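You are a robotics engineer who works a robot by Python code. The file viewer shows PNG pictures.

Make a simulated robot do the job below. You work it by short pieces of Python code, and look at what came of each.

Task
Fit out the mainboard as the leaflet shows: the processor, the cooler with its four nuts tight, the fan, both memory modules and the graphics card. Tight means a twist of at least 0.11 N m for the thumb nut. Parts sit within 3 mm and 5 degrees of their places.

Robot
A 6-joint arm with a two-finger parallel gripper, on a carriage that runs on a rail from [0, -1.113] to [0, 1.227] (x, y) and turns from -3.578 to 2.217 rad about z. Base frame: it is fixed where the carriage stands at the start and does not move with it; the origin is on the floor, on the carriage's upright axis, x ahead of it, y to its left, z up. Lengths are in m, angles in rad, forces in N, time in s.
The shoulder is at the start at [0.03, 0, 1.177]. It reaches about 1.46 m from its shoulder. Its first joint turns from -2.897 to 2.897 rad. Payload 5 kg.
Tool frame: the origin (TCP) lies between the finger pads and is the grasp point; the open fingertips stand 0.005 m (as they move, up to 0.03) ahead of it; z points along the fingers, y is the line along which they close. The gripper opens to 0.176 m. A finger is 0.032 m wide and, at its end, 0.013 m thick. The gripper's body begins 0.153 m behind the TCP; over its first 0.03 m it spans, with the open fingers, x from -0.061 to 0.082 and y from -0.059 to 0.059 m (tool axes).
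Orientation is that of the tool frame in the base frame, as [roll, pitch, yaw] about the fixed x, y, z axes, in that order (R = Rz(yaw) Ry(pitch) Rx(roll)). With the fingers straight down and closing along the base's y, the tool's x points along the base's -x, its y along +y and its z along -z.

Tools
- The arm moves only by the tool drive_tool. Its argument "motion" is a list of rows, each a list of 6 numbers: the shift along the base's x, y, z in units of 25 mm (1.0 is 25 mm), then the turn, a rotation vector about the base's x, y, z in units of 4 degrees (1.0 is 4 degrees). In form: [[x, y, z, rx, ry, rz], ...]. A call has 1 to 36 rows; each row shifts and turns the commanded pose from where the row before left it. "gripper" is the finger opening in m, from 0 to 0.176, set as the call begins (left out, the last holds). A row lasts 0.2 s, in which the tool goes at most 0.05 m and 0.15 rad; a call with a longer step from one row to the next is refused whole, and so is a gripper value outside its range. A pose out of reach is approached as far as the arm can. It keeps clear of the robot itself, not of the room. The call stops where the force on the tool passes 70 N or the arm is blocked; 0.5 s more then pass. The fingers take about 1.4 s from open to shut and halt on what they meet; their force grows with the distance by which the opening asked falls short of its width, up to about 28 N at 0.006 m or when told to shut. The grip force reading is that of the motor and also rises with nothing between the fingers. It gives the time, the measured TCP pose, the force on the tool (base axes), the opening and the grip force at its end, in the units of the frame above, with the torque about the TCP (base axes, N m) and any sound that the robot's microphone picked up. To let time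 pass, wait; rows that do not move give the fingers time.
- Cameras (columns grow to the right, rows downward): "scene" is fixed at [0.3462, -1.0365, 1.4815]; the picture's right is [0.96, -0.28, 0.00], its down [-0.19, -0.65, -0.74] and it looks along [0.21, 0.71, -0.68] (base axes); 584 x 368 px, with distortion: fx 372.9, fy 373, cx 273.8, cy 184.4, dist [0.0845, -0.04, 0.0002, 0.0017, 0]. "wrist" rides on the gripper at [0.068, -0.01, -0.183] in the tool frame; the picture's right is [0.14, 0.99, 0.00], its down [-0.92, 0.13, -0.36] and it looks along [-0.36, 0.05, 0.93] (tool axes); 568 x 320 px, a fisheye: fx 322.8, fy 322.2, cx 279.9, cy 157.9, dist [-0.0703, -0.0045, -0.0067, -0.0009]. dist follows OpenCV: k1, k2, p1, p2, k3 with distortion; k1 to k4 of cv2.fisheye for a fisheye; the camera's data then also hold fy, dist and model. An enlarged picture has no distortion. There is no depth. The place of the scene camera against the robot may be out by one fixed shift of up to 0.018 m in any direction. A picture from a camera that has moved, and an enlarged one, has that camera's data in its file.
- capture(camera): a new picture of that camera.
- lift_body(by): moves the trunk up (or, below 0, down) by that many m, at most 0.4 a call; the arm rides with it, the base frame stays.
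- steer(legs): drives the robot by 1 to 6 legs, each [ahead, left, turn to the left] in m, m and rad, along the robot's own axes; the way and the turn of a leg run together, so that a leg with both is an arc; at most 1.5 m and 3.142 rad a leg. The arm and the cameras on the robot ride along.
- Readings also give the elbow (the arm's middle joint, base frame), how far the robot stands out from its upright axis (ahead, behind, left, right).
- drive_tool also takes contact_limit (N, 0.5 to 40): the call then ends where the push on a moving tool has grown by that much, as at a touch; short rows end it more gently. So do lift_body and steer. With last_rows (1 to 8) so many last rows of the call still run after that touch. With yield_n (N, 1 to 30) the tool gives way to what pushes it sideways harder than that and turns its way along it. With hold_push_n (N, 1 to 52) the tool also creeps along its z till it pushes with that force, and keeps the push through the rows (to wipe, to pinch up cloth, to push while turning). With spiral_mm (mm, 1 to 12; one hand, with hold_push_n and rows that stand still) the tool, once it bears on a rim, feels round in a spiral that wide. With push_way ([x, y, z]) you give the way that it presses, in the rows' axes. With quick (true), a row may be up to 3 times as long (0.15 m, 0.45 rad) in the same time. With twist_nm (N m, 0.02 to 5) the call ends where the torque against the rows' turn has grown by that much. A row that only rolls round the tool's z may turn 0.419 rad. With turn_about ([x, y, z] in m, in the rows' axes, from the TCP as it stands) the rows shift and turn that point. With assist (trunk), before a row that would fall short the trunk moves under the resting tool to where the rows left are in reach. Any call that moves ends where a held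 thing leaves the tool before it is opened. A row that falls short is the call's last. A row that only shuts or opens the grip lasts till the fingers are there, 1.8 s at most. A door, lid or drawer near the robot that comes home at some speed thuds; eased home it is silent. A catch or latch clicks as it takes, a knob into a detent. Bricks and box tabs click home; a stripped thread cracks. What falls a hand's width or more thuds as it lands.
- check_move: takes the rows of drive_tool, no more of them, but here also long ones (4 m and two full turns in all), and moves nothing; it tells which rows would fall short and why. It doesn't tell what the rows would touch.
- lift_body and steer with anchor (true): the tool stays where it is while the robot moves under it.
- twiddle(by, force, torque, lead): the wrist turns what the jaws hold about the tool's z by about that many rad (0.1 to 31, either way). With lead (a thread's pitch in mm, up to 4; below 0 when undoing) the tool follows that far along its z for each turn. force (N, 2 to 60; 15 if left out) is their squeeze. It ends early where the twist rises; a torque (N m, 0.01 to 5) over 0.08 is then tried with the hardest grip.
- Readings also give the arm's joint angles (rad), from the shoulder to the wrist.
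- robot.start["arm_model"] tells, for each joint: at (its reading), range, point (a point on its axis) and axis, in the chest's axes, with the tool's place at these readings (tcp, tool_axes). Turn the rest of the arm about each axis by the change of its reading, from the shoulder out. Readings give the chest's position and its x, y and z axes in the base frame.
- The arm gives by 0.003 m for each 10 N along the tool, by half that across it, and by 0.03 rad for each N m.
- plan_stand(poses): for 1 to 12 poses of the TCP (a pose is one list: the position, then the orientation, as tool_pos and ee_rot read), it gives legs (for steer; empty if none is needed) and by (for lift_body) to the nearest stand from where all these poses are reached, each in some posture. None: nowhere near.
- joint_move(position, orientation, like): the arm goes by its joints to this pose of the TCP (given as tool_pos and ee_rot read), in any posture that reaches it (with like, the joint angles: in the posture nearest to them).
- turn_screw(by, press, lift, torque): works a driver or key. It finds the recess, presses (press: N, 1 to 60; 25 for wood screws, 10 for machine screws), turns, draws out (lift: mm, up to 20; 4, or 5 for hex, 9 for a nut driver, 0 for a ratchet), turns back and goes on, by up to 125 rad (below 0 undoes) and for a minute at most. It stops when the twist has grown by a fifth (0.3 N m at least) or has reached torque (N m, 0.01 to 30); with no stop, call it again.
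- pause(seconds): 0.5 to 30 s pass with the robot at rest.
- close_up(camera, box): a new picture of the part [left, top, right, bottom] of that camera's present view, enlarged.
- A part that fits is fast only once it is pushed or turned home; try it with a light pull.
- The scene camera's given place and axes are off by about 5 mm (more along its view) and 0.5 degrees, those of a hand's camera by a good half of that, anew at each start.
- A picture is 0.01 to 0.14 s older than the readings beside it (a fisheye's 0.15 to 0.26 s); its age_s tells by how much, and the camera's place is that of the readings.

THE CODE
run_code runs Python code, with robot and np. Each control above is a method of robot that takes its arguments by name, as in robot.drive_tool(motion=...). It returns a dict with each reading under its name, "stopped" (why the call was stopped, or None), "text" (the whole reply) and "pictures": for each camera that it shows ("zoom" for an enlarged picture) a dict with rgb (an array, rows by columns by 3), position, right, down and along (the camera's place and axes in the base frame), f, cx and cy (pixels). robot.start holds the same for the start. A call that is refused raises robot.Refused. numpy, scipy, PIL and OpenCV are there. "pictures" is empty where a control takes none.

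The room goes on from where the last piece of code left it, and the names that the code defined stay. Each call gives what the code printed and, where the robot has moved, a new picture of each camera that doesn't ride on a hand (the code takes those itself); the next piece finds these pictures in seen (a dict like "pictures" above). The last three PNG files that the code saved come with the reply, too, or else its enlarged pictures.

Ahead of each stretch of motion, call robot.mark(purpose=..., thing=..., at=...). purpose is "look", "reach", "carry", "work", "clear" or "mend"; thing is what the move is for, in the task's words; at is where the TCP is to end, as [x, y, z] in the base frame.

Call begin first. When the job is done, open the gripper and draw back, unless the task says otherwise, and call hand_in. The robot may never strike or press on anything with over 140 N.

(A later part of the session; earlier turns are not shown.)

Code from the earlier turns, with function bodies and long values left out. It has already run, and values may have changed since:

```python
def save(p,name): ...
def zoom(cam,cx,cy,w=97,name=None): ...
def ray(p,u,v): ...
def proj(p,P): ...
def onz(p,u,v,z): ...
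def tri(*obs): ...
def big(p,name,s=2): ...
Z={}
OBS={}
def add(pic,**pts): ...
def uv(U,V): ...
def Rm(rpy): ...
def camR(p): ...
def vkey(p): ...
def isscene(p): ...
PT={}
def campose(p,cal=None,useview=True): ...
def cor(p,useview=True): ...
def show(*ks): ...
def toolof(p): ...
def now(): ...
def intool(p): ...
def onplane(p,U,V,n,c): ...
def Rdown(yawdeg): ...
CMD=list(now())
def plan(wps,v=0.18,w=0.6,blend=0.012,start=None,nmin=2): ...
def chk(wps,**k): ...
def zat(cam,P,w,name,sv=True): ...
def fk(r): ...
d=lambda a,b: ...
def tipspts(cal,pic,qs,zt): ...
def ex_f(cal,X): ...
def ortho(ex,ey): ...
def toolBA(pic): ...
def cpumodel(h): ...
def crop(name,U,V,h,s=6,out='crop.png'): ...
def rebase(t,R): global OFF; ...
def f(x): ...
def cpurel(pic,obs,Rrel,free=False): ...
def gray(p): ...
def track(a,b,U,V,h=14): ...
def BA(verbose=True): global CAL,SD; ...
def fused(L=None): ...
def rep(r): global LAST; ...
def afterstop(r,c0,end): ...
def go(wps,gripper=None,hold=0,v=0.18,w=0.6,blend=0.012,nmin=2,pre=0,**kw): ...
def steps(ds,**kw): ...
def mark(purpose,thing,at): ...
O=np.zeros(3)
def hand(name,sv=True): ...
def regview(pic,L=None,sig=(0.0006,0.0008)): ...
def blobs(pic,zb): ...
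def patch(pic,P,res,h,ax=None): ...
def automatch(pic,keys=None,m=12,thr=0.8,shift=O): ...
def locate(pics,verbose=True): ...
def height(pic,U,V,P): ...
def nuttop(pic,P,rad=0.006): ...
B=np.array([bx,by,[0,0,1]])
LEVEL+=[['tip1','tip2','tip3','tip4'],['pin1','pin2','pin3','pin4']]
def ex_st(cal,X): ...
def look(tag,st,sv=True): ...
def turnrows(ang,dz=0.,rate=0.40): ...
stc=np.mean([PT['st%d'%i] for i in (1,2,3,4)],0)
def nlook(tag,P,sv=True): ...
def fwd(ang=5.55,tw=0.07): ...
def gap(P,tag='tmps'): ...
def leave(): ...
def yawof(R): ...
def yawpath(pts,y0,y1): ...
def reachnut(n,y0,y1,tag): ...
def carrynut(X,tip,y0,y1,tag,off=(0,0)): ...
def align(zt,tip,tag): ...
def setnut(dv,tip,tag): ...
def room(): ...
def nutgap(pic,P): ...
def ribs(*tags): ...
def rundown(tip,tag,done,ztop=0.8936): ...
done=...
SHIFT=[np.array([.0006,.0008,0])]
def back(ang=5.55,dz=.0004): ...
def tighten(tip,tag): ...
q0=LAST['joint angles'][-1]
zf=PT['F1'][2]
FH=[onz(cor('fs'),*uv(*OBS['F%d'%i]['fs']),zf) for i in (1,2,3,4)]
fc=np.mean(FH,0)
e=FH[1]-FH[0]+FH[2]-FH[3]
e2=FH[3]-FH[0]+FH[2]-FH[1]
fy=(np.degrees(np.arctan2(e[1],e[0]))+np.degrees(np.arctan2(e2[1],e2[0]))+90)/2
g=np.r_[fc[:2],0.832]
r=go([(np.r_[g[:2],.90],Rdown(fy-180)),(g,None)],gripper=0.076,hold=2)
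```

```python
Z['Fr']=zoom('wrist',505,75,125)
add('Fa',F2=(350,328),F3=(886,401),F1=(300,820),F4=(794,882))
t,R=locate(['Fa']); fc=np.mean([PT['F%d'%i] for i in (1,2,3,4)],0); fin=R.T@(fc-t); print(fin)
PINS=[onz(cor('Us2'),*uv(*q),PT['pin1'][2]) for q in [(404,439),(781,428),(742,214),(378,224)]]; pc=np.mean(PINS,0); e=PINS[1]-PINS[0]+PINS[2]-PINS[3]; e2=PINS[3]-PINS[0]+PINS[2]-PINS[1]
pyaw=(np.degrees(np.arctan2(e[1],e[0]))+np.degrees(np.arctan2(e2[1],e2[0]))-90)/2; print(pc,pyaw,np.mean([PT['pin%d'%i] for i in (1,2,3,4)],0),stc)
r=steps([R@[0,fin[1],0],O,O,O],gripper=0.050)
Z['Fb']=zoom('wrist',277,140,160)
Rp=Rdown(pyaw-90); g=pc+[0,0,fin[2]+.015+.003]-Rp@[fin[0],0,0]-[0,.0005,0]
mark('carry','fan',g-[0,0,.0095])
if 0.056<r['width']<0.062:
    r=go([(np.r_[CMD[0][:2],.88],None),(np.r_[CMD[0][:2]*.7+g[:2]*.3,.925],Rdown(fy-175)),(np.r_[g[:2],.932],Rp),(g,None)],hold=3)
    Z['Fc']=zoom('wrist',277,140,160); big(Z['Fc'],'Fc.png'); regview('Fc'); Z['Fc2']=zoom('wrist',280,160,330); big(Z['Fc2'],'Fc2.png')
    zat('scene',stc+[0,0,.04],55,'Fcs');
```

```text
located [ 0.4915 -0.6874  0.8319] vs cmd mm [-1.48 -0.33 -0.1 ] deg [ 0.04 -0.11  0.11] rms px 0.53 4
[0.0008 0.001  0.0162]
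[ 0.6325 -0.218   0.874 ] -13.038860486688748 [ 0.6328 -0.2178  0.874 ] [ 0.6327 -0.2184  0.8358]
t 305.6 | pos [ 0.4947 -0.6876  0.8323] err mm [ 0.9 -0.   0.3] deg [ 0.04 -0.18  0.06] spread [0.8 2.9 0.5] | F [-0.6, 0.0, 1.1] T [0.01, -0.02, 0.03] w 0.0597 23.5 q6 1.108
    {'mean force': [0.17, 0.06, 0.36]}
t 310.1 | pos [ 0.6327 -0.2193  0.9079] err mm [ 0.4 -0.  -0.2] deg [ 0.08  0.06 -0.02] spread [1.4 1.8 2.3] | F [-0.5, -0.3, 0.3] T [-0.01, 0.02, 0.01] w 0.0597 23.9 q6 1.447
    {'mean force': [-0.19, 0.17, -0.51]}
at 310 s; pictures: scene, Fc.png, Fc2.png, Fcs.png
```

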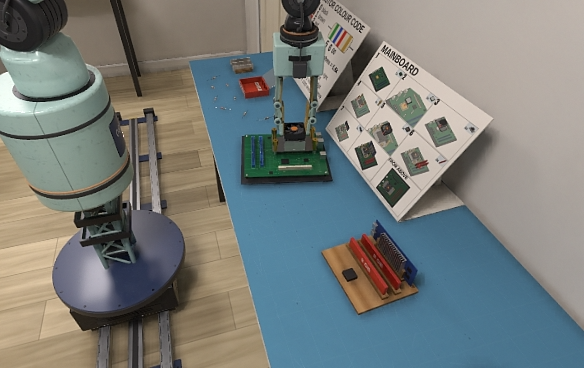

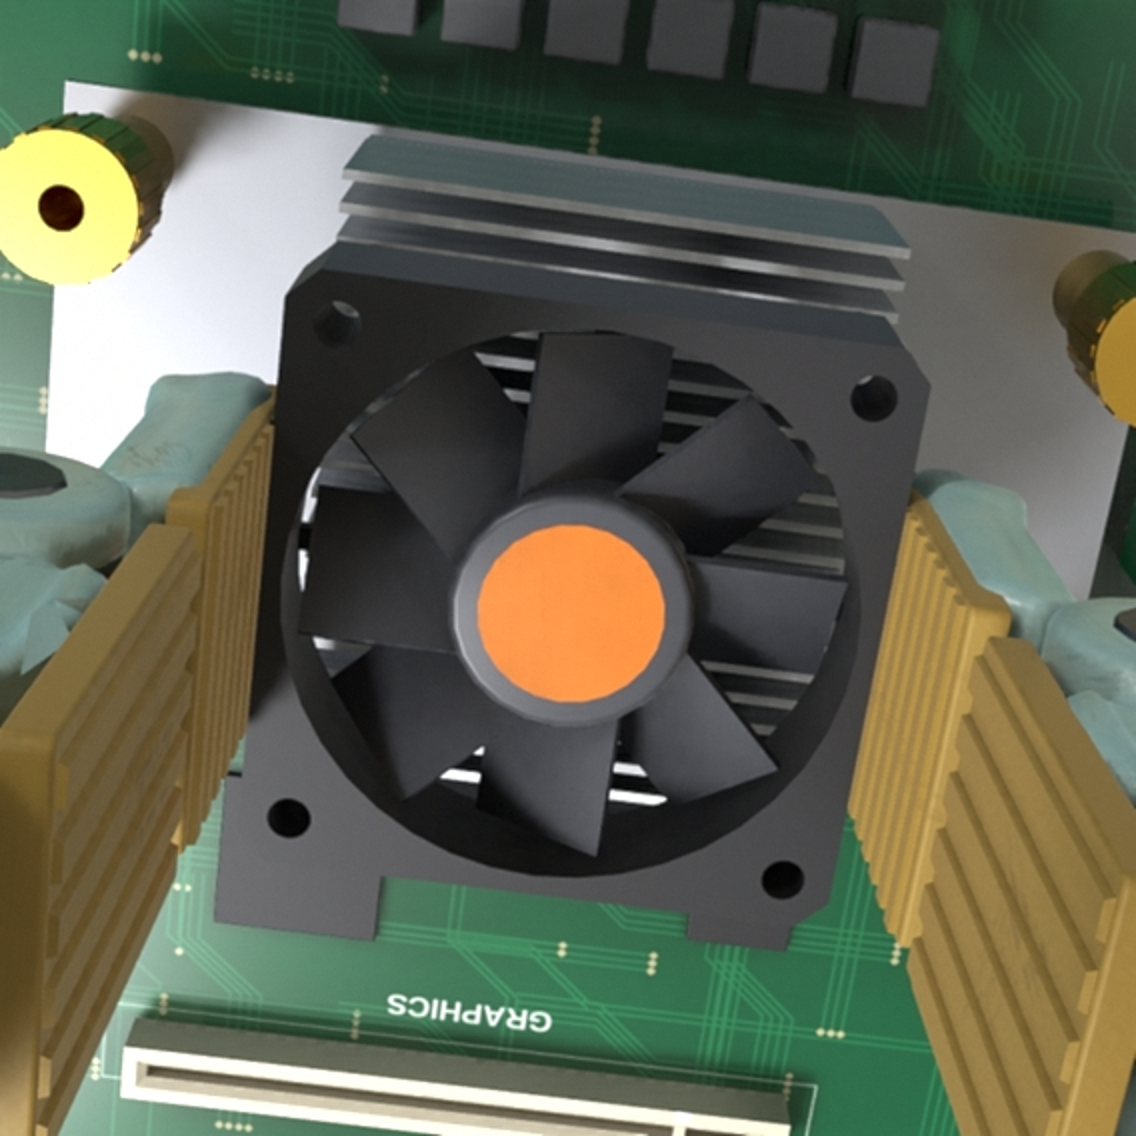

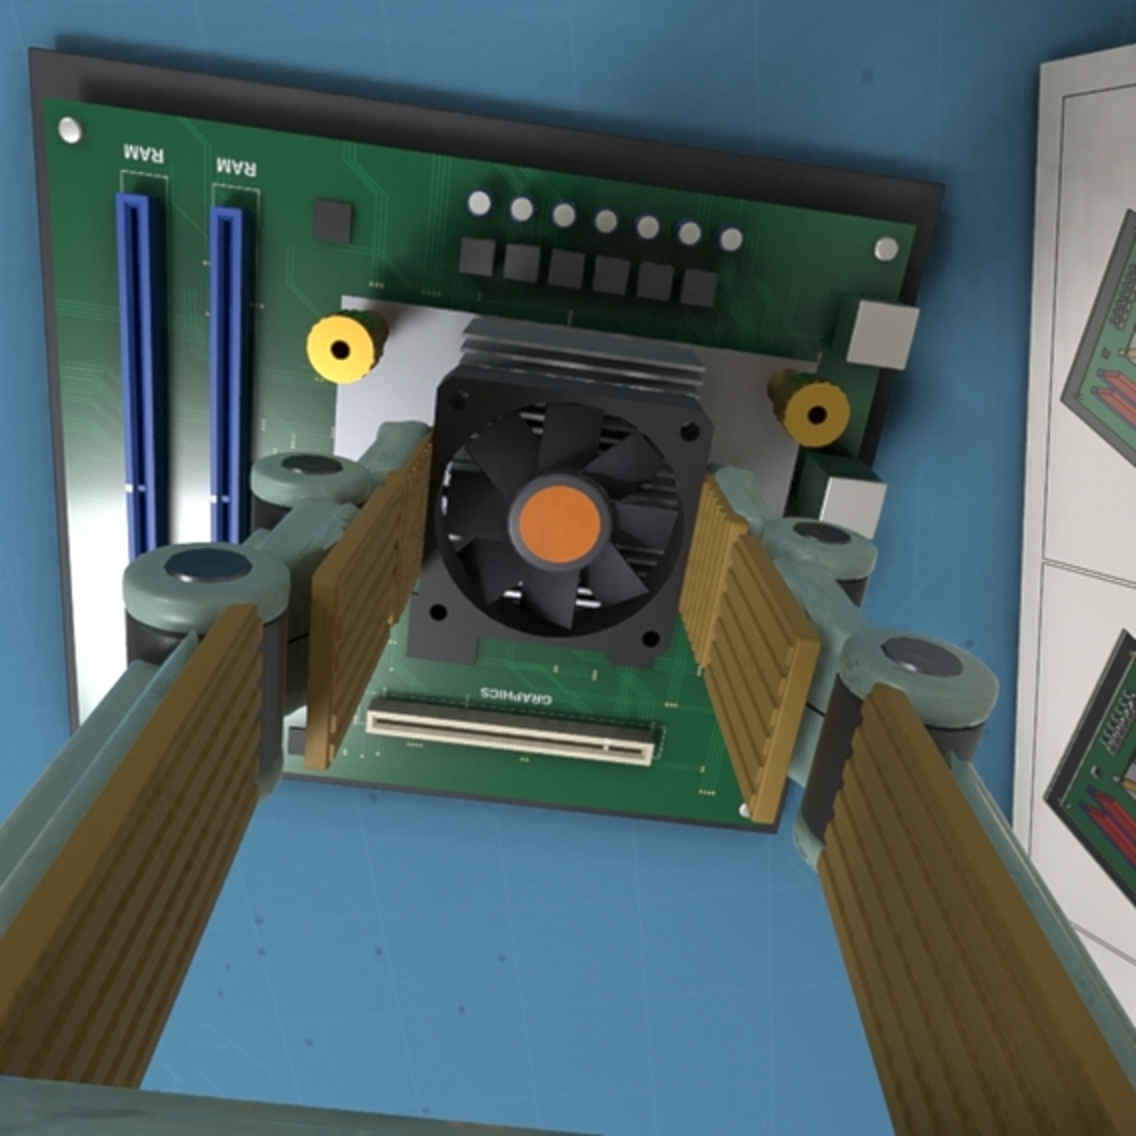

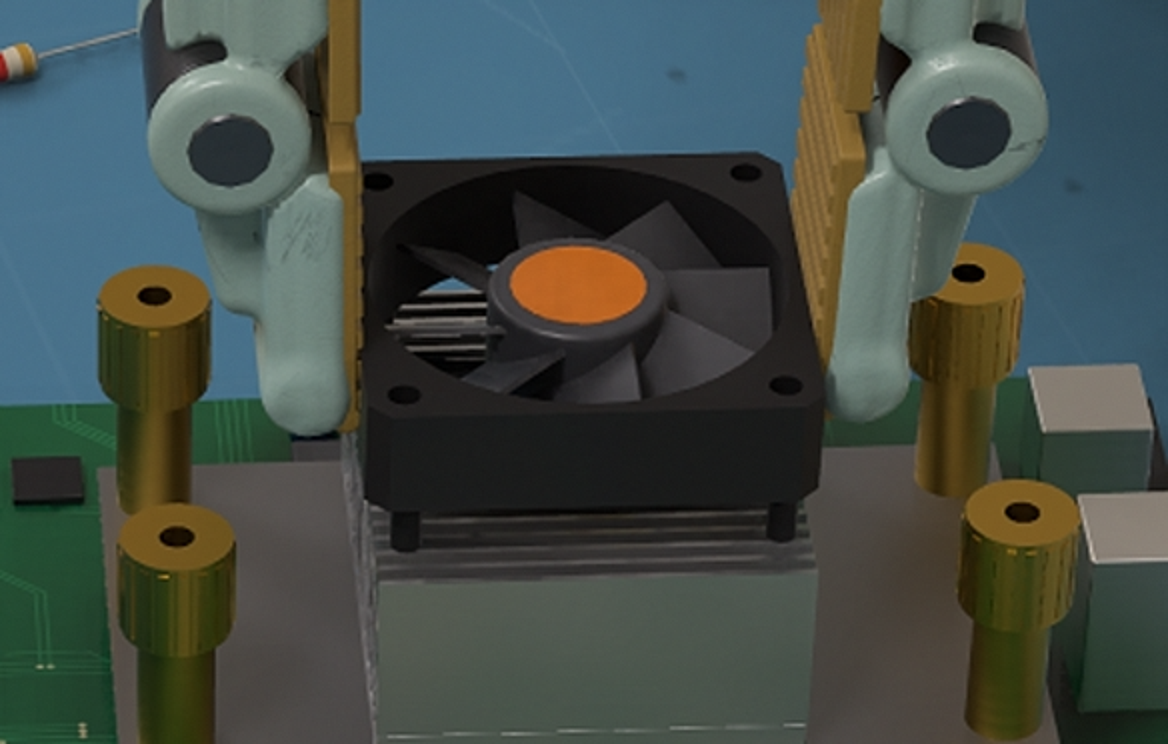

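```python
automatch('Fc'); automatch('Fc2')
Z['Fc3']=zoom('wrist',150,100,130); big(Z['Fc3'],'Fc3.png')
add('Fc',G4=(338,325),G3=(874,398),G1=(289,818),G2=(783,880),N4=(61,208),FT4=(343,171),FT3=(911,248),g4=(124,1046),g1=(121,1098))
add('Fcs',G4=(378,181),G3=(746,173),G1=(404,395),G2=(786,385),N4=(154,295),N3=(968,272))
add('Fc2',N3=(817,414),wa=(129,488),wb=(213,498),ma4=(116,193),ma3=(147,196),mb4=(210,206),mb3=(241,209))
add('Us2',FT4=(345,231),FT3=(762,218),P1=(404,439),P2=(781,428),P3=(742,214),P4=(378,224))
LEVEL+=[['G1','G2','G3','G4'],['N3','N4'],['FT3','FT4']]
[g for g in LEVEL if 'pin1' in g][0].extend(['P1','P2','P3','P4'])
add('Fas',F1=(364,502),F2=(442,184),F3=(795,260),F4=(734,585))
for k in ['F1','F2','F3','F4']: OBS[k].pop('Hs',None)
BA()
for i in '1234': print(1e3*(PT['P'+i]-PT['G'+i]))
print('nut vs stud',1e3*(PT['N4']-PT['tip4']),1e3*(PT['N3']-PT['tip3']))
print('fin edge mid vs pins',1e3*B@((PT['FT3']+PT['FT4'])/2-(PT['P3']+PT['P4'])/2),'vs holes',1e3*B@((PT['FT3']+PT['FT4'])/2-(PT['G3']+PT['G4'])/2),np.degrees(np.arctan2(*(PT['FT3']-PT['FT4'])[1::-1])),np.degrees(np.arctan2(*(PT['G3']-PT['G4'])[1::-1])))
print(toolBA('Fc')[0]-CMD[0])
```

```text
Fc matched 4 of 4 median shift mm [1.3453 0.4358 0.    ]
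Fc2 matched 4 of 4 median shift mm [1.2509 0.4364 0.    ]
rms 0.2830801089339662 
sc [-0.0114 -0.0159  0.0074 -0.0025 -0.0011  0.0115] [0.0007 0.0006 0.0011 0.0006 0.0006 0.0007] 
wr [ 0.0015  0.0022  0.0005 -0.0026 -0.0011 -0.0013] [0.0003 0.0002 0.0008 0.0007 0.0008 0.0008]
view A1 [-0.0003 -0.0004 -0.0018  0.0045  0.0018  0.0027]
view B1 [ 0.0003  0.      0.0017  0.0003  0.0003 -0.0006]
view C1 [-0.     -0.0013 -0.0006 -0.0004 -0.0006  0.0013]
view Fa [-0.0011 -0.0001  0.0002  0.      0.     -0.0001]
view Fc [-0.0005  0.0002  0.0002  0.0002  0.0004 -0.0007]
view H1 [-0.0039 -0.0136 -0.0074  0.0165 -0.0173 -0.0201]
view I1 [ 0.0004  0.     -0.0003 -0.     -0.0001 -0.    ]
view M1 [ 0.0011 -0.0006  0.0002 -0.0006  0.0004  0.0001]
view N1 [ 0.      0.0004  0.0002  0.     -0.     -0.0002]
view Nb2 [ 0.0001  0.0002 -0.0002  0.     -0.      0.0005]
view Nh2 [-0.0001  0.0003 -0.0004  0.0001  0.      0.0003]
view No2 [-0.0004 -0.0001 -0.     -0.      0.      0.0001]
view P1 [ 0.0001  0.0005 -0.0025 -0.     -0.0003 -0.0003]
view Q1 [ 0.0009  0.0003  0.0005  0.0001 -0.0001  0.0002]
view S1 [-0.0001 -0.0001  0.0002  0.0003 -0.0006  0.0002]
view V1 [ 0.     -0.0001 -0.     -0.     -0.     -0.    ]
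view W1 [ 0.0001 -0.      0.0001  0.      0.      0.    ]
view X2 [-0.0008 -0.0004  0.0002 -0.0001  0.0001 -0.0003]
view Y2 [-0.0002 -0.     -0.0003 -0.     -0.0001 -0.0006]
view w1 [ 0.0002  0.0005 -0.0002 -0.0002 -0.0001 -0.    ]
  outlier b3 k1 [4.1 0.5]
  outlier b3 i2 [ 3.3 -0.6]
  outlier w4 g2 [-2.6 -1.8]
  outlier w4 st1 [-1.4 -3. ]
[  0.7277   0.7024 -17.8047]
[  0.8612   0.8223 -17.7848]
[  0.9565   0.9238 -17.7515]
[  0.7767   0.8625 -17.8303]
nut vs stud [ 0.0775 -0.1953 25.824 ] [ 0.4284  0.1386 25.7103]
fin edge mid vs pins [ 0.2226  9.1555 -7.1104] vs holes [  0.8692  10.2189 -24.9012] -12.721659778155246 -13.041149187275396
[-0.      0.0002 -0.    ]
at 310 s; pictures: Fc3.png
```

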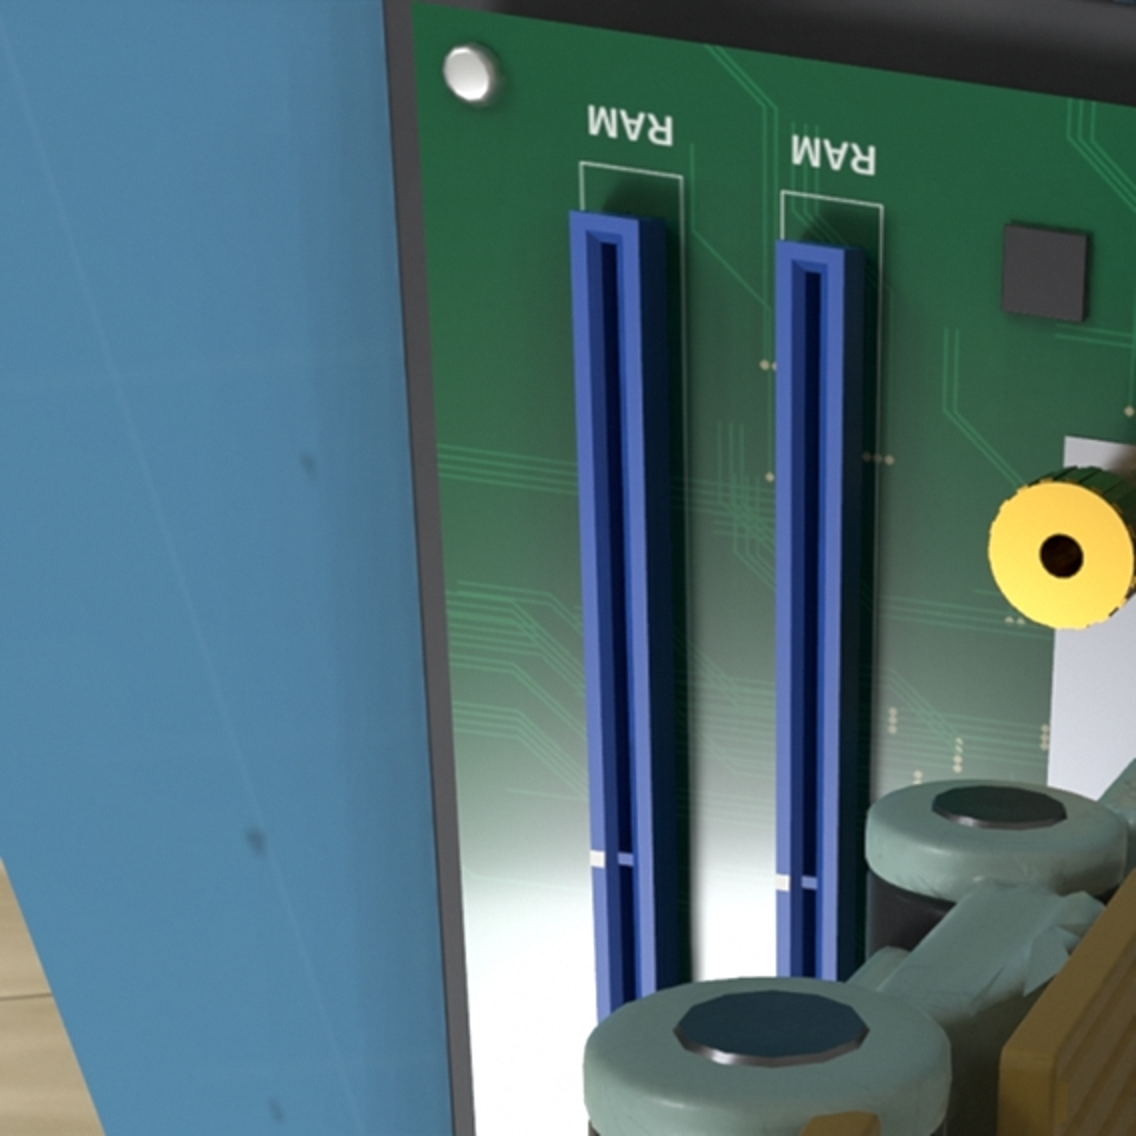

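```python
add('Fc3',ma4=(570,210),ma3=(639,218),mb4=(777,239),mb3=(844,249),wa=(597,858),wb=(783,882),N4=(1061,556))
z0=CMD[0][2]
r=steps([[.0006,.0006,-.0005,0,0,.002],[.0003,.0003,-.001]]+[[0,0,-.0008]]*12,contact_limit=6.0)
def fanlook(tag):
    Z[tag]=zoom('wrist',277,140,160); big(Z[tag],tag+'.png'); zat('scene',stc+[0,0,.04],55,tag+'s')
    out=[]
    for k in ['G1','G2','G3','G4']:
        dd,mx=track('Fcs',tag+'s',*OBS[k]['Fcs'],h=8); q=np.array(OBS[k]['Fcs'])+2*dd*Z['Fcs']['f']/220+2*np.array([Z[tag+'s']['cx']-Z['Fcs']['cx'],Z[tag+'s']['cy']-Z['Fcs']['cy']])
        out.append((np.round(q),round(1e3*(height(tag+'s',*q,PT['P'+k[1]])-.015-PT['FT3'][2]),2),mx))
    print('fan over fins',out)
fanlook('Fd'); print(z0-CMD[0][2])
```

```text
t 313.5 | pos [ 0.633  -0.2176  0.8985] err mm [-0.2  0.8  1.5] deg [ 0.1  -0.04 -0.16] spread [2.6 0.6 0.8] | F [-0.2, 0.5, -2.1] T [0.0, -0.06, -0.03] w 0.0597 23.9 q6 1.449
    {'stopped': "stopped in row 14: the force on the tool changed by as much as was asked; the commanded pose now lies on the row's line, as far along as the tool got", 'heard': 'snap'}
fan over fins [(array([408., 451.]), np.float64(0.5), 0.99), (array([787., 440.]), np.float64(0.47), 0.99), (array([748., 228.]), np.float64(0.26), 0.99), (array([382., 236.]), np.float64(0.45), 0.99)]
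0.00961436469719501
at 314 s; pictures: scene, Fd.png, Fds.png
```

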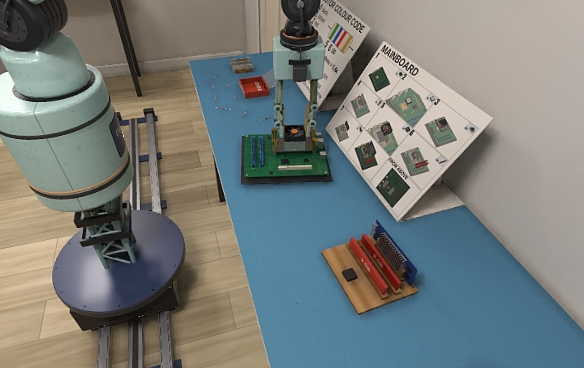

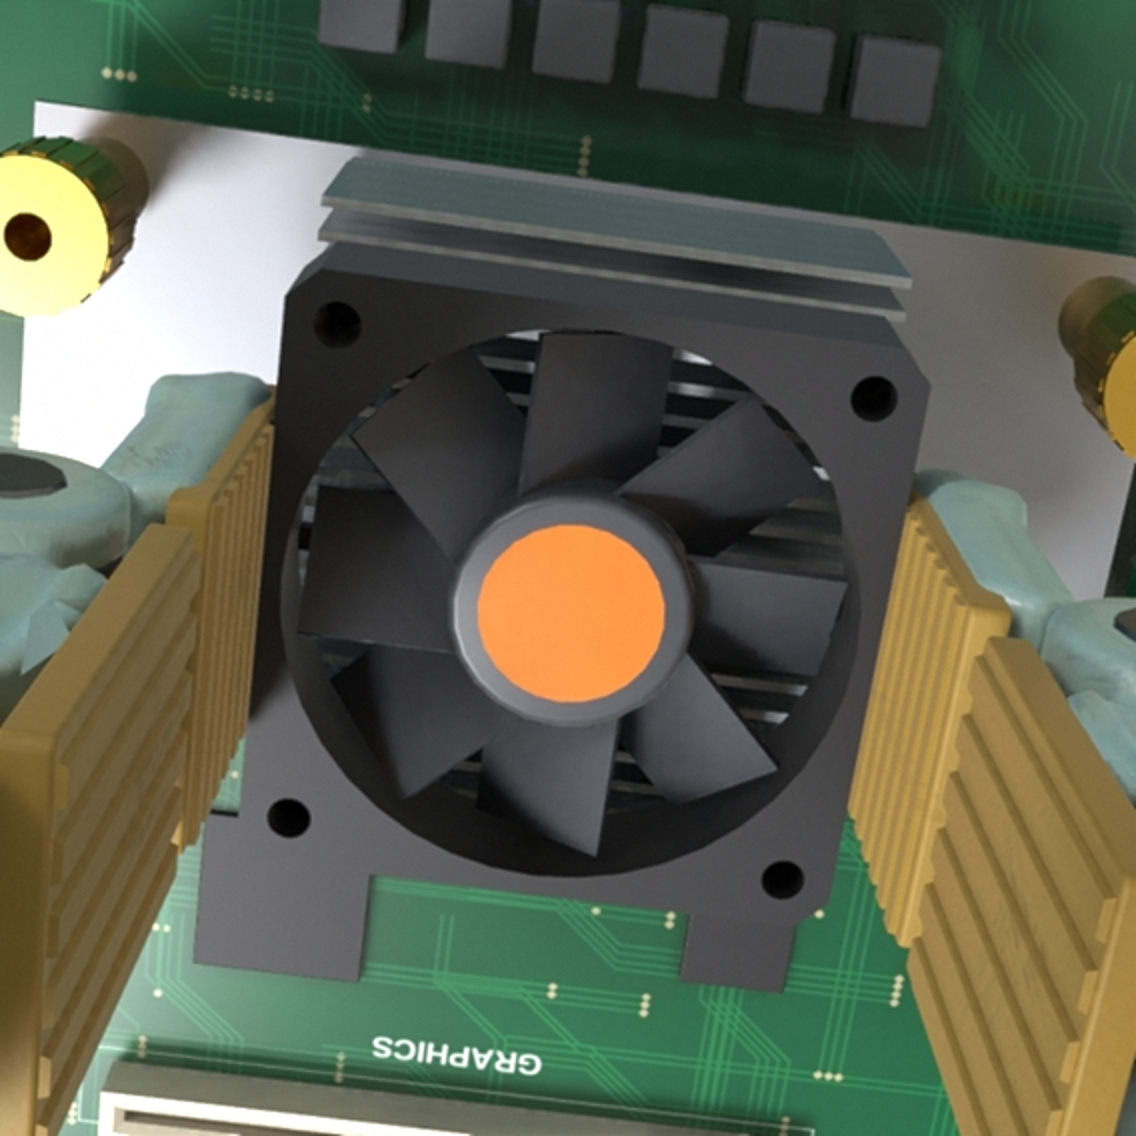

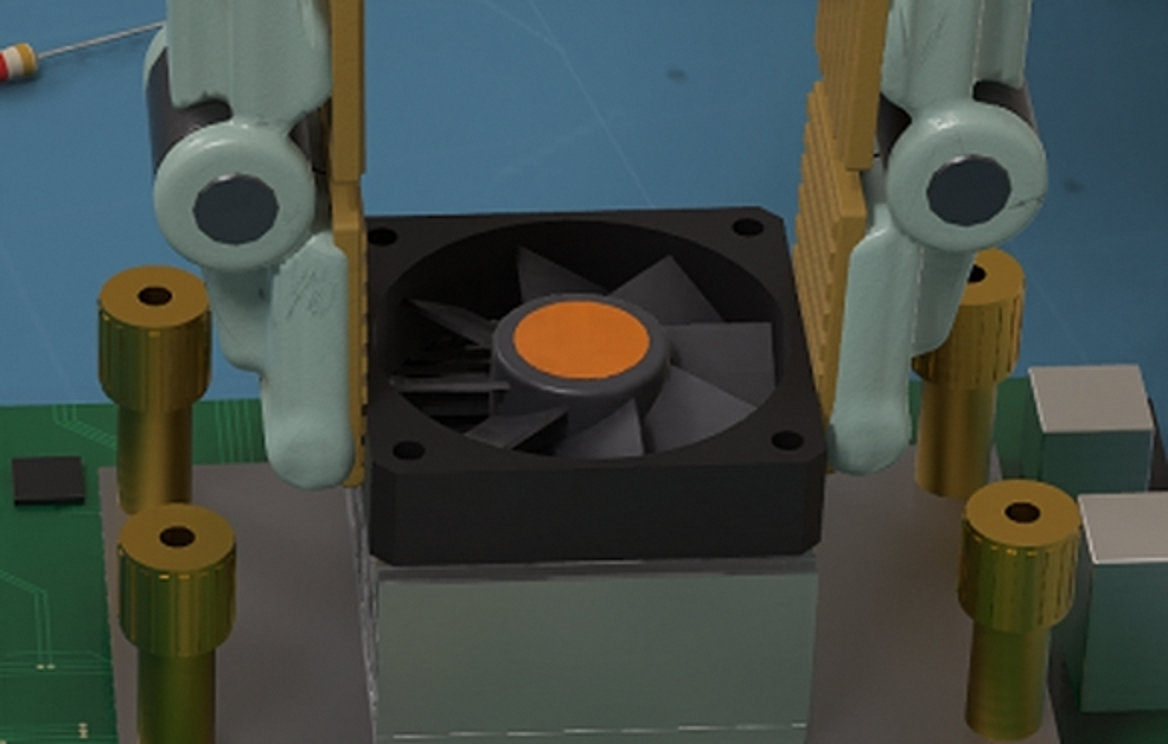

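```python
mark('work','fan',CMD[0]); zc=CMD[0][2]
r=steps([[0,0,-.001]]*3+[O,O])
r=steps([[0,0,.0015],[0,0,.0015],[0,0,.0008],O,O,O])
fanlook('Fe')
```

```text
t 314.6 | pos [ 0.633  -0.2177  0.8984] err mm [-0.2  0.7  2.9] deg [ 0.08 -0.03 -0.12] spread [2.6 0.6 0.7] | F [-1.5, 0.2, 4.0] T [-0.03, -0.04, -0.02] w 0.0597 23.3 q6 1.449
    {'mean force': [-1.4, 0.28, 5.35]}
t 315.9 | pos [ 0.6332 -0.2178  0.8989] err mm [-0.1  0.6 -0.4] deg [ 0.07 -0.07 -0.12] spread [2.6 0.7 1.3] | F [-0.7, 0.9, -6.9] T [-0.03, -0.07, -0.04] w 0.0597 23.8 q6 1.449
    {'mean force': [-0.07, 0.45, -6.3]}
fan over fins [(array([408., 451.]), np.float64(0.5), 0.99), (array([787., 440.]), np.float64(0.47), 0.99), (array([748., 228.]), np.float64(0.26), 0.99), (array([382., 236.]), np.float64(0.45), 0.99)]
at 316 s; pictures: scene, Fe.png, Fes.png
```

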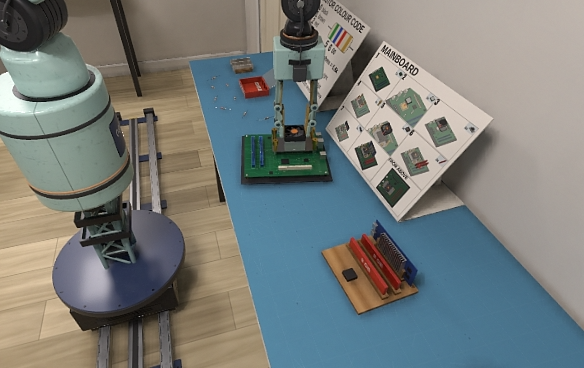

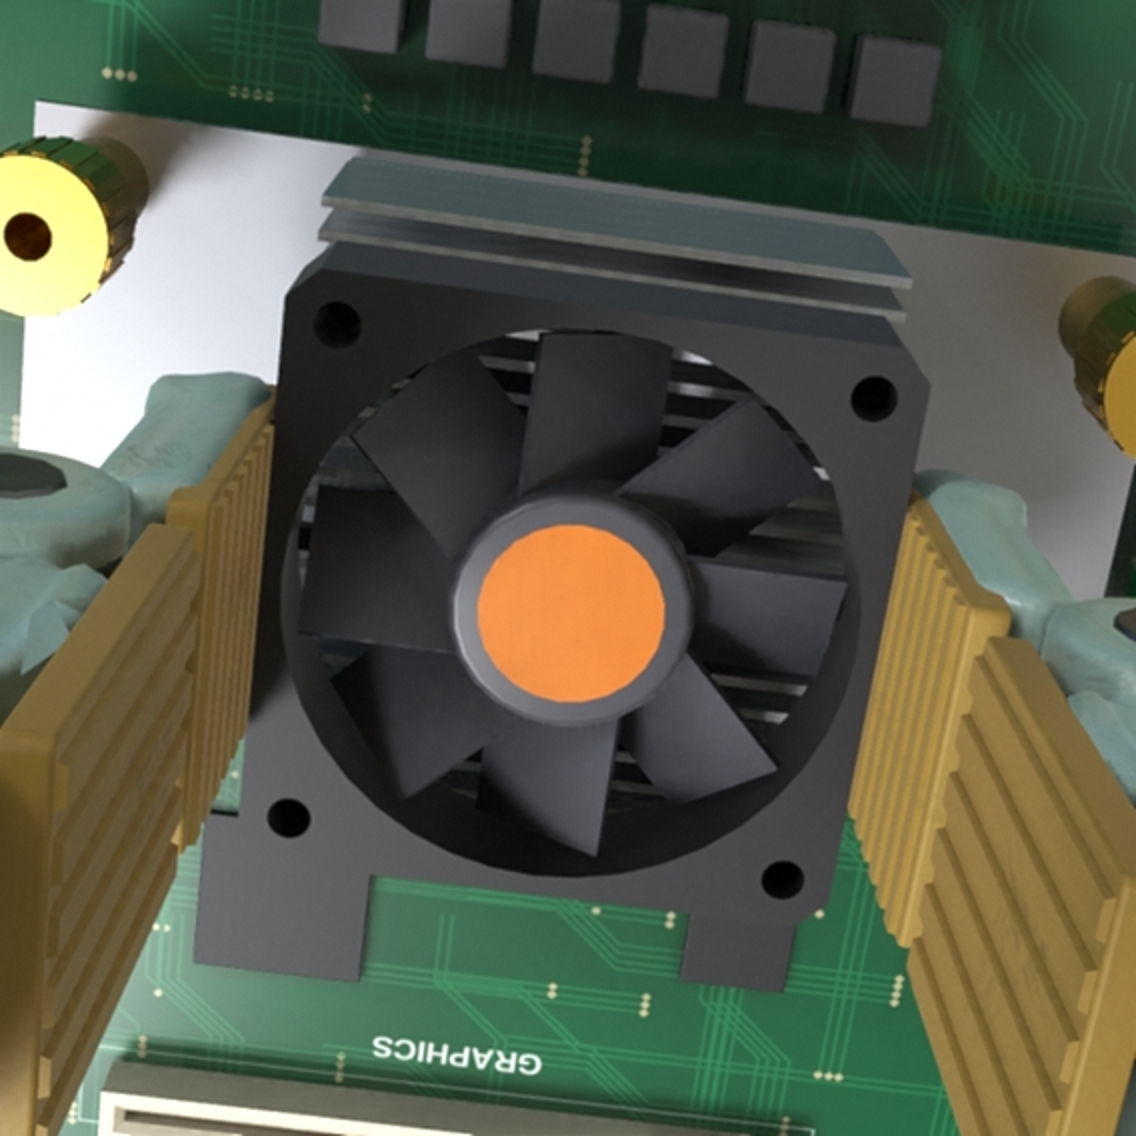

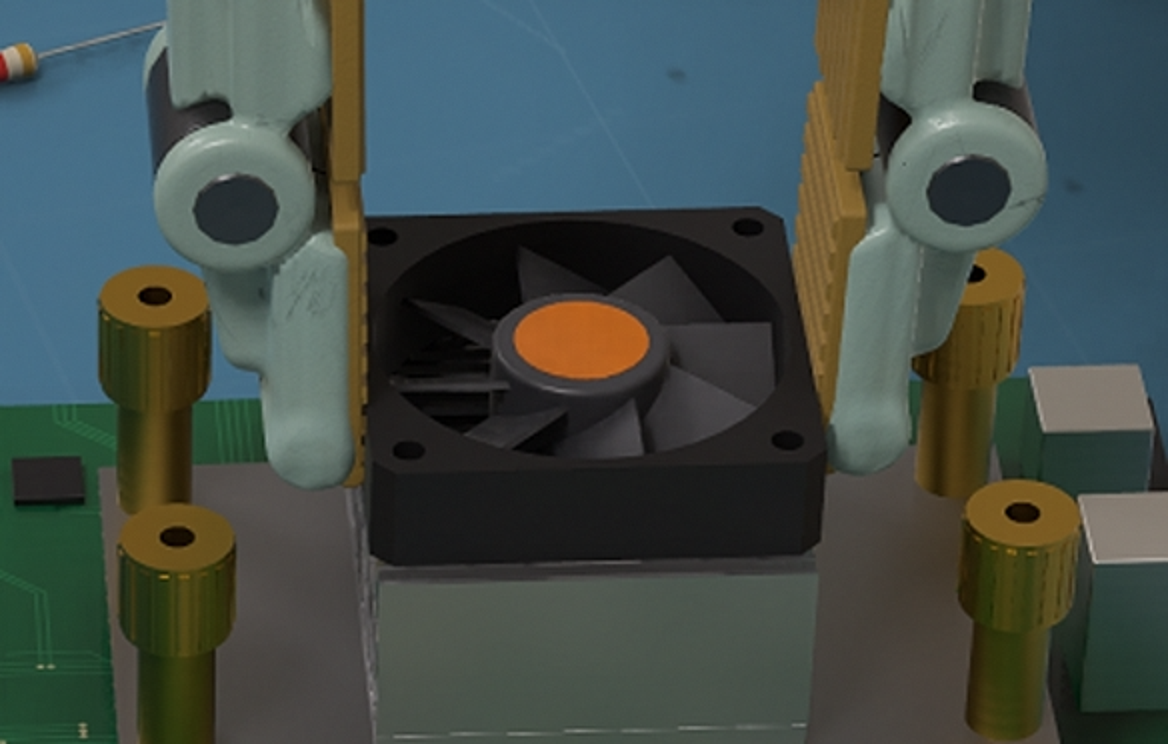

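```python
Z['r1']=zoom('scene',372,243,90); big(Z['r1'],'r1.png')
Z['r2']=zoom('scene',392,280,90); big(Z['r2'],'r2.png')
big(Z['Fr'],'Fr.png')
for k in ['ma1','ma2','ma3','ma4','mb1','mb2','mb3','mb4','wa','wb','g1','g2','g3','g4','wg','q1']: print(k,np.round(1e3*B@(PT[k]-stc),2))
show('ra1','ra4','rb1','rb4','gc1','t1')
```

```text
ma1 [-123.47  -82.15   -5.92]
ma2 [-115.35  -82.05   -5.87]
ma3 [-115.47   53.29   -5.89]
ma4 [-123.06   53.11   -5.89]
mb1 [-99.4  -82.14  -5.93]
mb2 [-91.31 -82.    -5.9 ]
mb3 [-91.2   53.35  -5.92]
mb4 [-99.32  53.16  -5.89]
wa [-122.46  -26.46   -5.59]
wb [-98.57 -26.33  -5.86]
g1 [-50.28 -98.35  -5.63]
g2 [ 41.18 -98.35  -5.65]
g3 [ 41.26 -90.57  -5.76]
g4 [-50.3  -90.49  -5.75]
wg [ 26.43 -91.34  -5.72]
q1 [-25.47 -25.48 -13.73]
ra1 [ 0.6561 -0.7215  0.8409] [0.0004 0.0004 0.0008]
ra4 [ 0.6433 -0.5898  0.8409] [0.0003 0.0003 0.0008]
rb1 [ 0.6859 -0.7188  0.8409] [0.0004 0.0004 0.0008]
rb4 [ 0.6733 -0.5867  0.8408] [0.0003 0.0003 0.0008]
gc1 [ 0.7182 -0.7194  0.8738] [0.0004 0.0004 0.0008]
t1 [ 0.5811 -0.5819  0.806 ] [0.0003 0.0003 0.0008]
at 316 s; pictures: r1.png, r2.png, Fr.png
```

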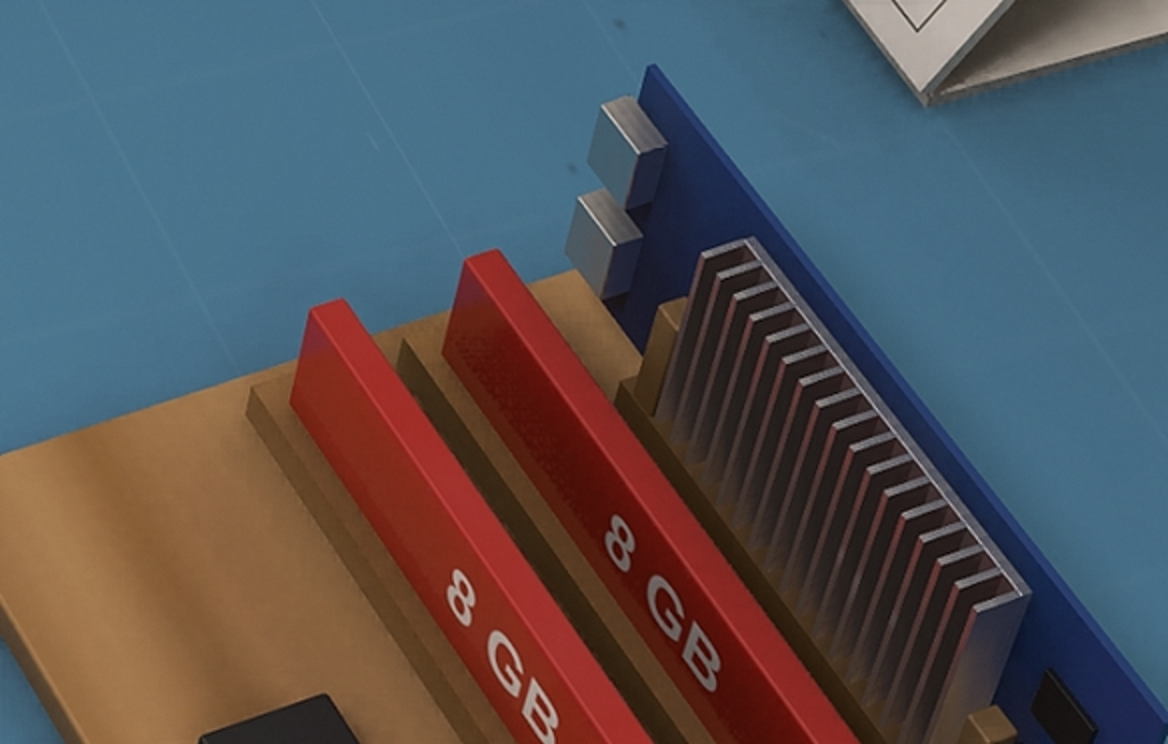

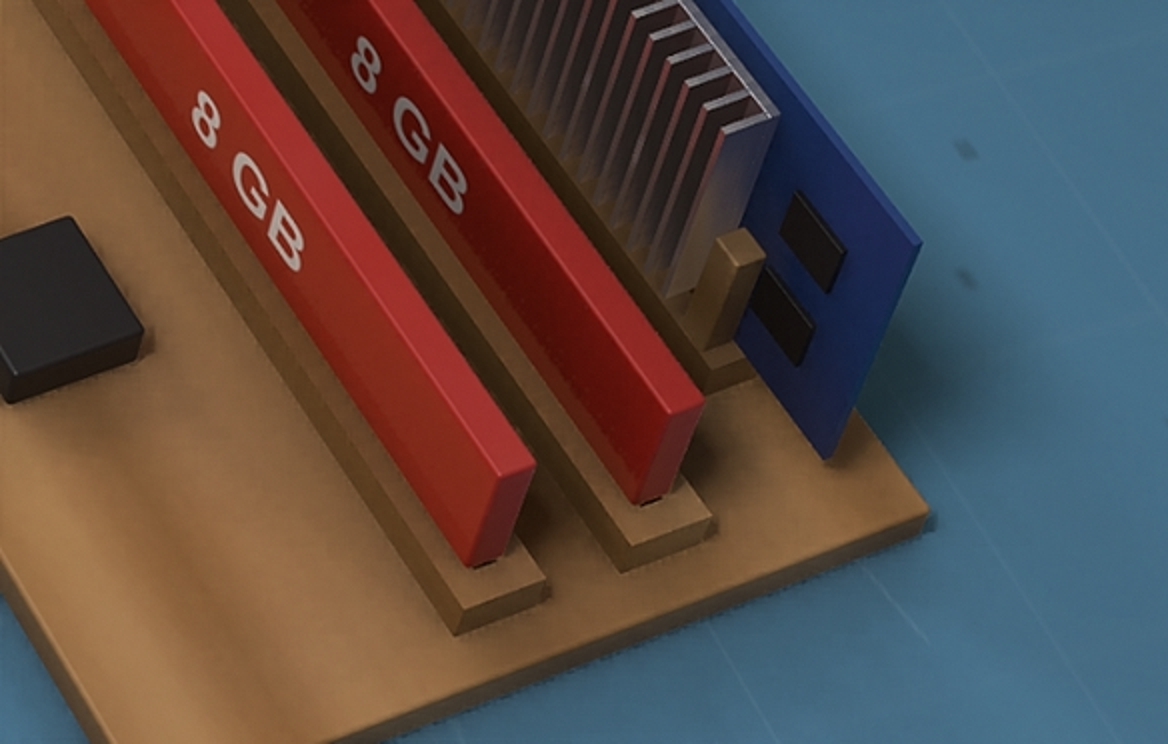

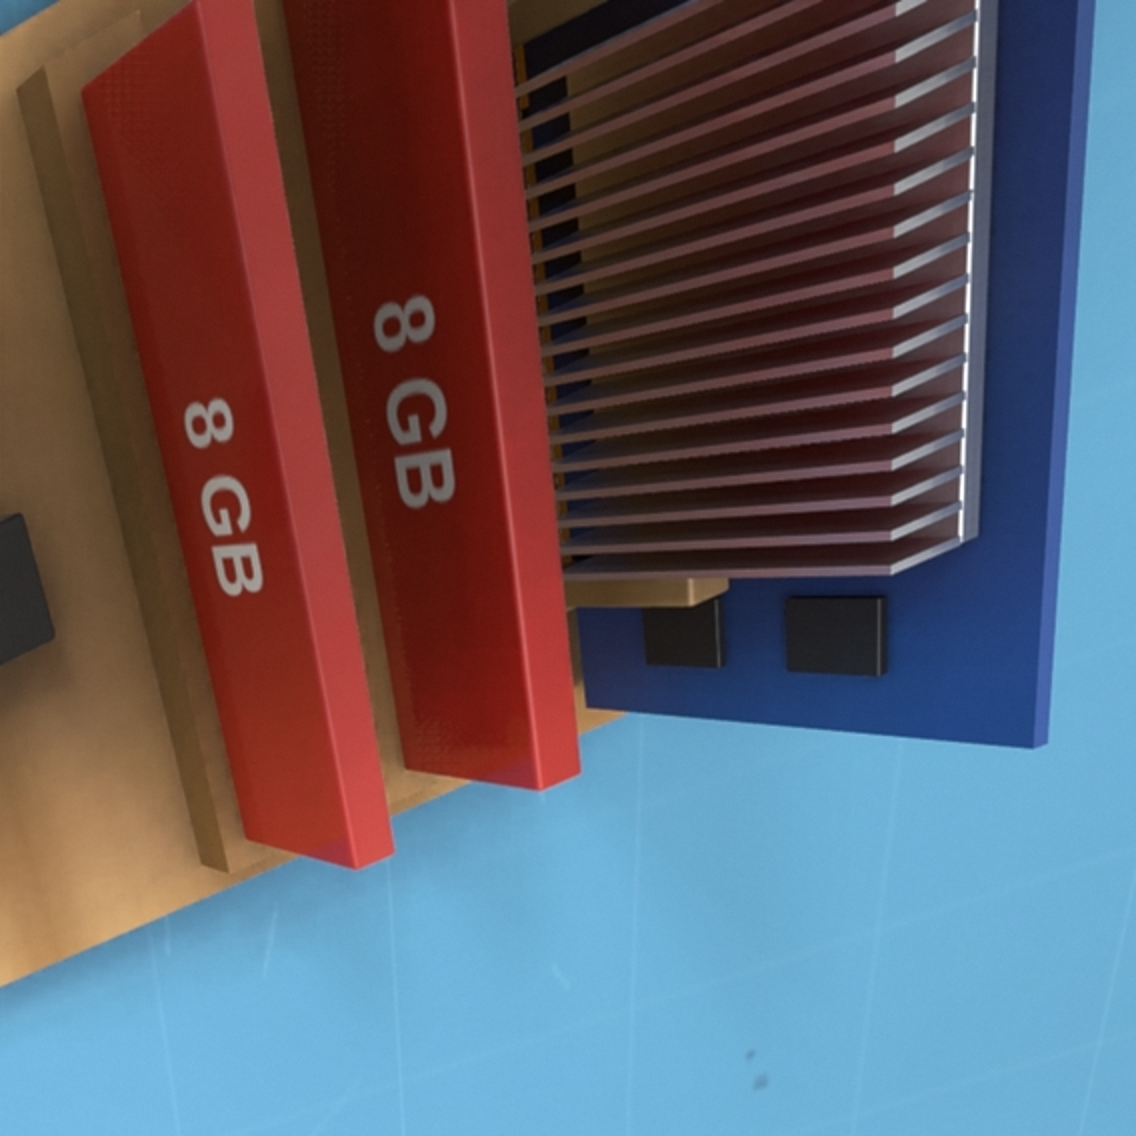

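```python
add('r2',ra1=(499,474),ra2=(535,463),rb1=(668,412),rb2=(704,401),gc1=(913,246),gc2=(922,243),hs1=(722,133),hs2=(779,116),ra1b=(468,567),gcb=(825,460))
add('r1',ra4=(311,308),ra3=(344,298),rb4=(465,259),rb3=(498,250),gc4=(647,66),gc3=(655,64),hs4=(701,254),hs3=(753,237))
add('Fr',ra1=(358,868),ra2=(394,853),rb1=(540,790),rb2=(580,772),gc1=(1034,748),gc2=(1047,742),hs1=(891,575),hs2=(977,537),ra1b=(247,838),gcb=(587,707))
OBS['gc1'].pop('p2'); OBS['gc1'].pop('w3')
[g for g in LEVEL if 'ra1' in g][0].extend(['ra2','ra3','rb2','rb3']); LEVEL+=[['gc1','gc2','gc3','gc4'],['hs1','hs2','hs3','hs4']]
BA(False)
stc=np.mean([PT['st%d'%i] for i in (1,2,3,4)],0)
def rect(p):
    P=[PT[p+i] for i in '1234']; e=P[3]-P[0]+P[2]-P[1]; return np.mean(P,0),np.degrees(np.arctan2(e[1],e[0]))
for p in ['ra','rb','gc','hs','ma','mb']: print(p,*rect(p))
ca,ya=rect('ra'); ty=np.array([np.cos(np.radians(ya)),np.sin(np.radians(ya)),0]); tx=np.array([ty[1],-ty[0],0]); TB=np.array([tx,ty,[0,0,1]])
for k in 'ra1 ra2 ra3 ra4 ra1b rb1 rb2 rb3 rb4 hs1 hs2 hs3 hs4 gc1 gc2 gc3 gc4 gcb'.split(): print(k,np.round(1e3*TB@(PT[k]-ca),1))
# finger outline from the side view taken at the fan
t,R=toolBA('Fc')
for nm,q,x in [('pad tip',(352,430),-.016),('bulb bottom',(303,434),-.016),('bulb outer',(258,380),-.016),('shaft',(256,290),-.015),('bump low',(222,305),-.010),('bump',(196,212),-.010),('knuckle outer',(148,135),-.016),('knuckle bottom',(230,215),-.017)]:
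    X=onplane(cor('Fcs'),*q,R[:,0],R[:,0]@t+x); X=R.T@(X-t); print(nm,'behind pad',round(1e3*abs(X[1])-29.85,1),'z',round(1e3*X[2],1))
```

```text
rms 0.288453838344682 
sc [-0.0115 -0.0156  0.0077 -0.0029 -0.0012  0.0115] [0.0006 0.0006 0.0011 0.0006 0.0005 0.0007] 
wr [ 0.0015  0.0023  0.0006 -0.0022 -0.0013 -0.0013] [0.0003 0.0002 0.0008 0.0006 0.0007 0.0007]
  outlier M4 ma3 [-3.2  0.4]
  outlier b3 k1 [4.1 0.5]
  outlier b3 i2 [ 3.3 -0.5]
  outlier b3 tip2 [0.3 3. ]
  outlier w4 g2 [-2.6 -1.8]
  outlier w4 st1 [-1.4 -3. ]
ra [ 0.6528 -0.6553  0.841 ] 95.34971305573383
rb [ 0.6825 -0.6526  0.841 ] 95.34588492205786
gc [ 0.7115 -0.6498  0.8732] 95.38195606679858
hs [ 0.7054 -0.6526  0.8674] 95.29019847616233
ma [ 0.5132 -0.2059  0.8298] 77.08917455451157
mb [ 0.5366 -0.2113  0.8298] 77.1144102538462
ra1 [ -3. -66.   0.]
ra2 [  3.  -66.2   0. ]
ra3 [ 3.2 66.1 -0. ]
ra4 [-3.2 66.1 -0. ]
ra1b [ -3.  -66.2 -25.4]
rb1 [ 26.7 -66.1   0. ]
rb2 [ 33.  -66.2  -0. ]
rb3 [33.  65.8 -0. ]
rb4 [26.8 66.3 -0.1]
hs1 [ 47.6 -39.9  26.4]
hs2 [ 57.8 -40.1  26.3]
hs3 [57.7 35.6 26.4]
hs4 [47.8 35.6 26.4]
gc1 [ 58.2 -70.   32.2]
gc2 [ 59.8 -70.   32.2]
gc3 [59.7 69.9 32.2]
gc4 [58.2 70.  32.2]
gcb [ 59.5 -70.1 -25.8]
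pad tip behind pad 1.2 z 28.7
bulb bottom behind pad 7.7 z 29.1
bulb outer behind pad 13.8 z 20.3
shaft behind pad 14.1 z 6.8
bump low behind pad 18.2 z 12.5
bump behind pad 21.8 z -2.1
knuckle outer behind pad 28.4 z -18.0
knuckle bottom behind pad 17.8 z -6.2
at 316 s; pictures: none, as the robot has not moved
```

```python
mark('clear','fan',CMD[0]+[0,0,.028])
r=go([(CMD[0]+[0,0,.028],None)],gripper=0.070,pre=2,v=0.12)
g=np.r_[ca[:2],.8525]
mark('reach','memory module',g)
r=go([(np.r_[g[:2],.925],Rdown(ya-180)),(np.r_[g[:2],.874],None)],gripper=0.016,hold=2)
Z['Ra']=zoom('wrist',278,135,250); big(Z['Ra'],'Ra.png'); regview('Ra')
zat('scene',stc+[0,0,.04],55,'Ffs');
```

```text
t 318.0 | pos [ 0.6336 -0.2179  0.9276] err mm [0.3 0.4 0.3] deg [ 0.01 -0.16 -0.14] spread [0.8 1.1 0.7] | F [0.5, 0.5, -0.5] T [0.03, 0.06, -0.01] w 0.0702 0.0 q6 1.449
t 322.0 | pos [ 0.6528 -0.6553  0.8751] err mm [0.1 0.1 1.1] deg [-0.13  0.02 -0.15] spread [1.6 1.5 0.5] | F [-0.5, 0.7, 0.5] T [-0.01, 0.01, 0.02] w 0.0158 0.0 q6 0.674
    {'mean force': [0.05, -0.1, -0.24]}
at 322 s; pictures: scene, Ra.png, Ffs.png
```

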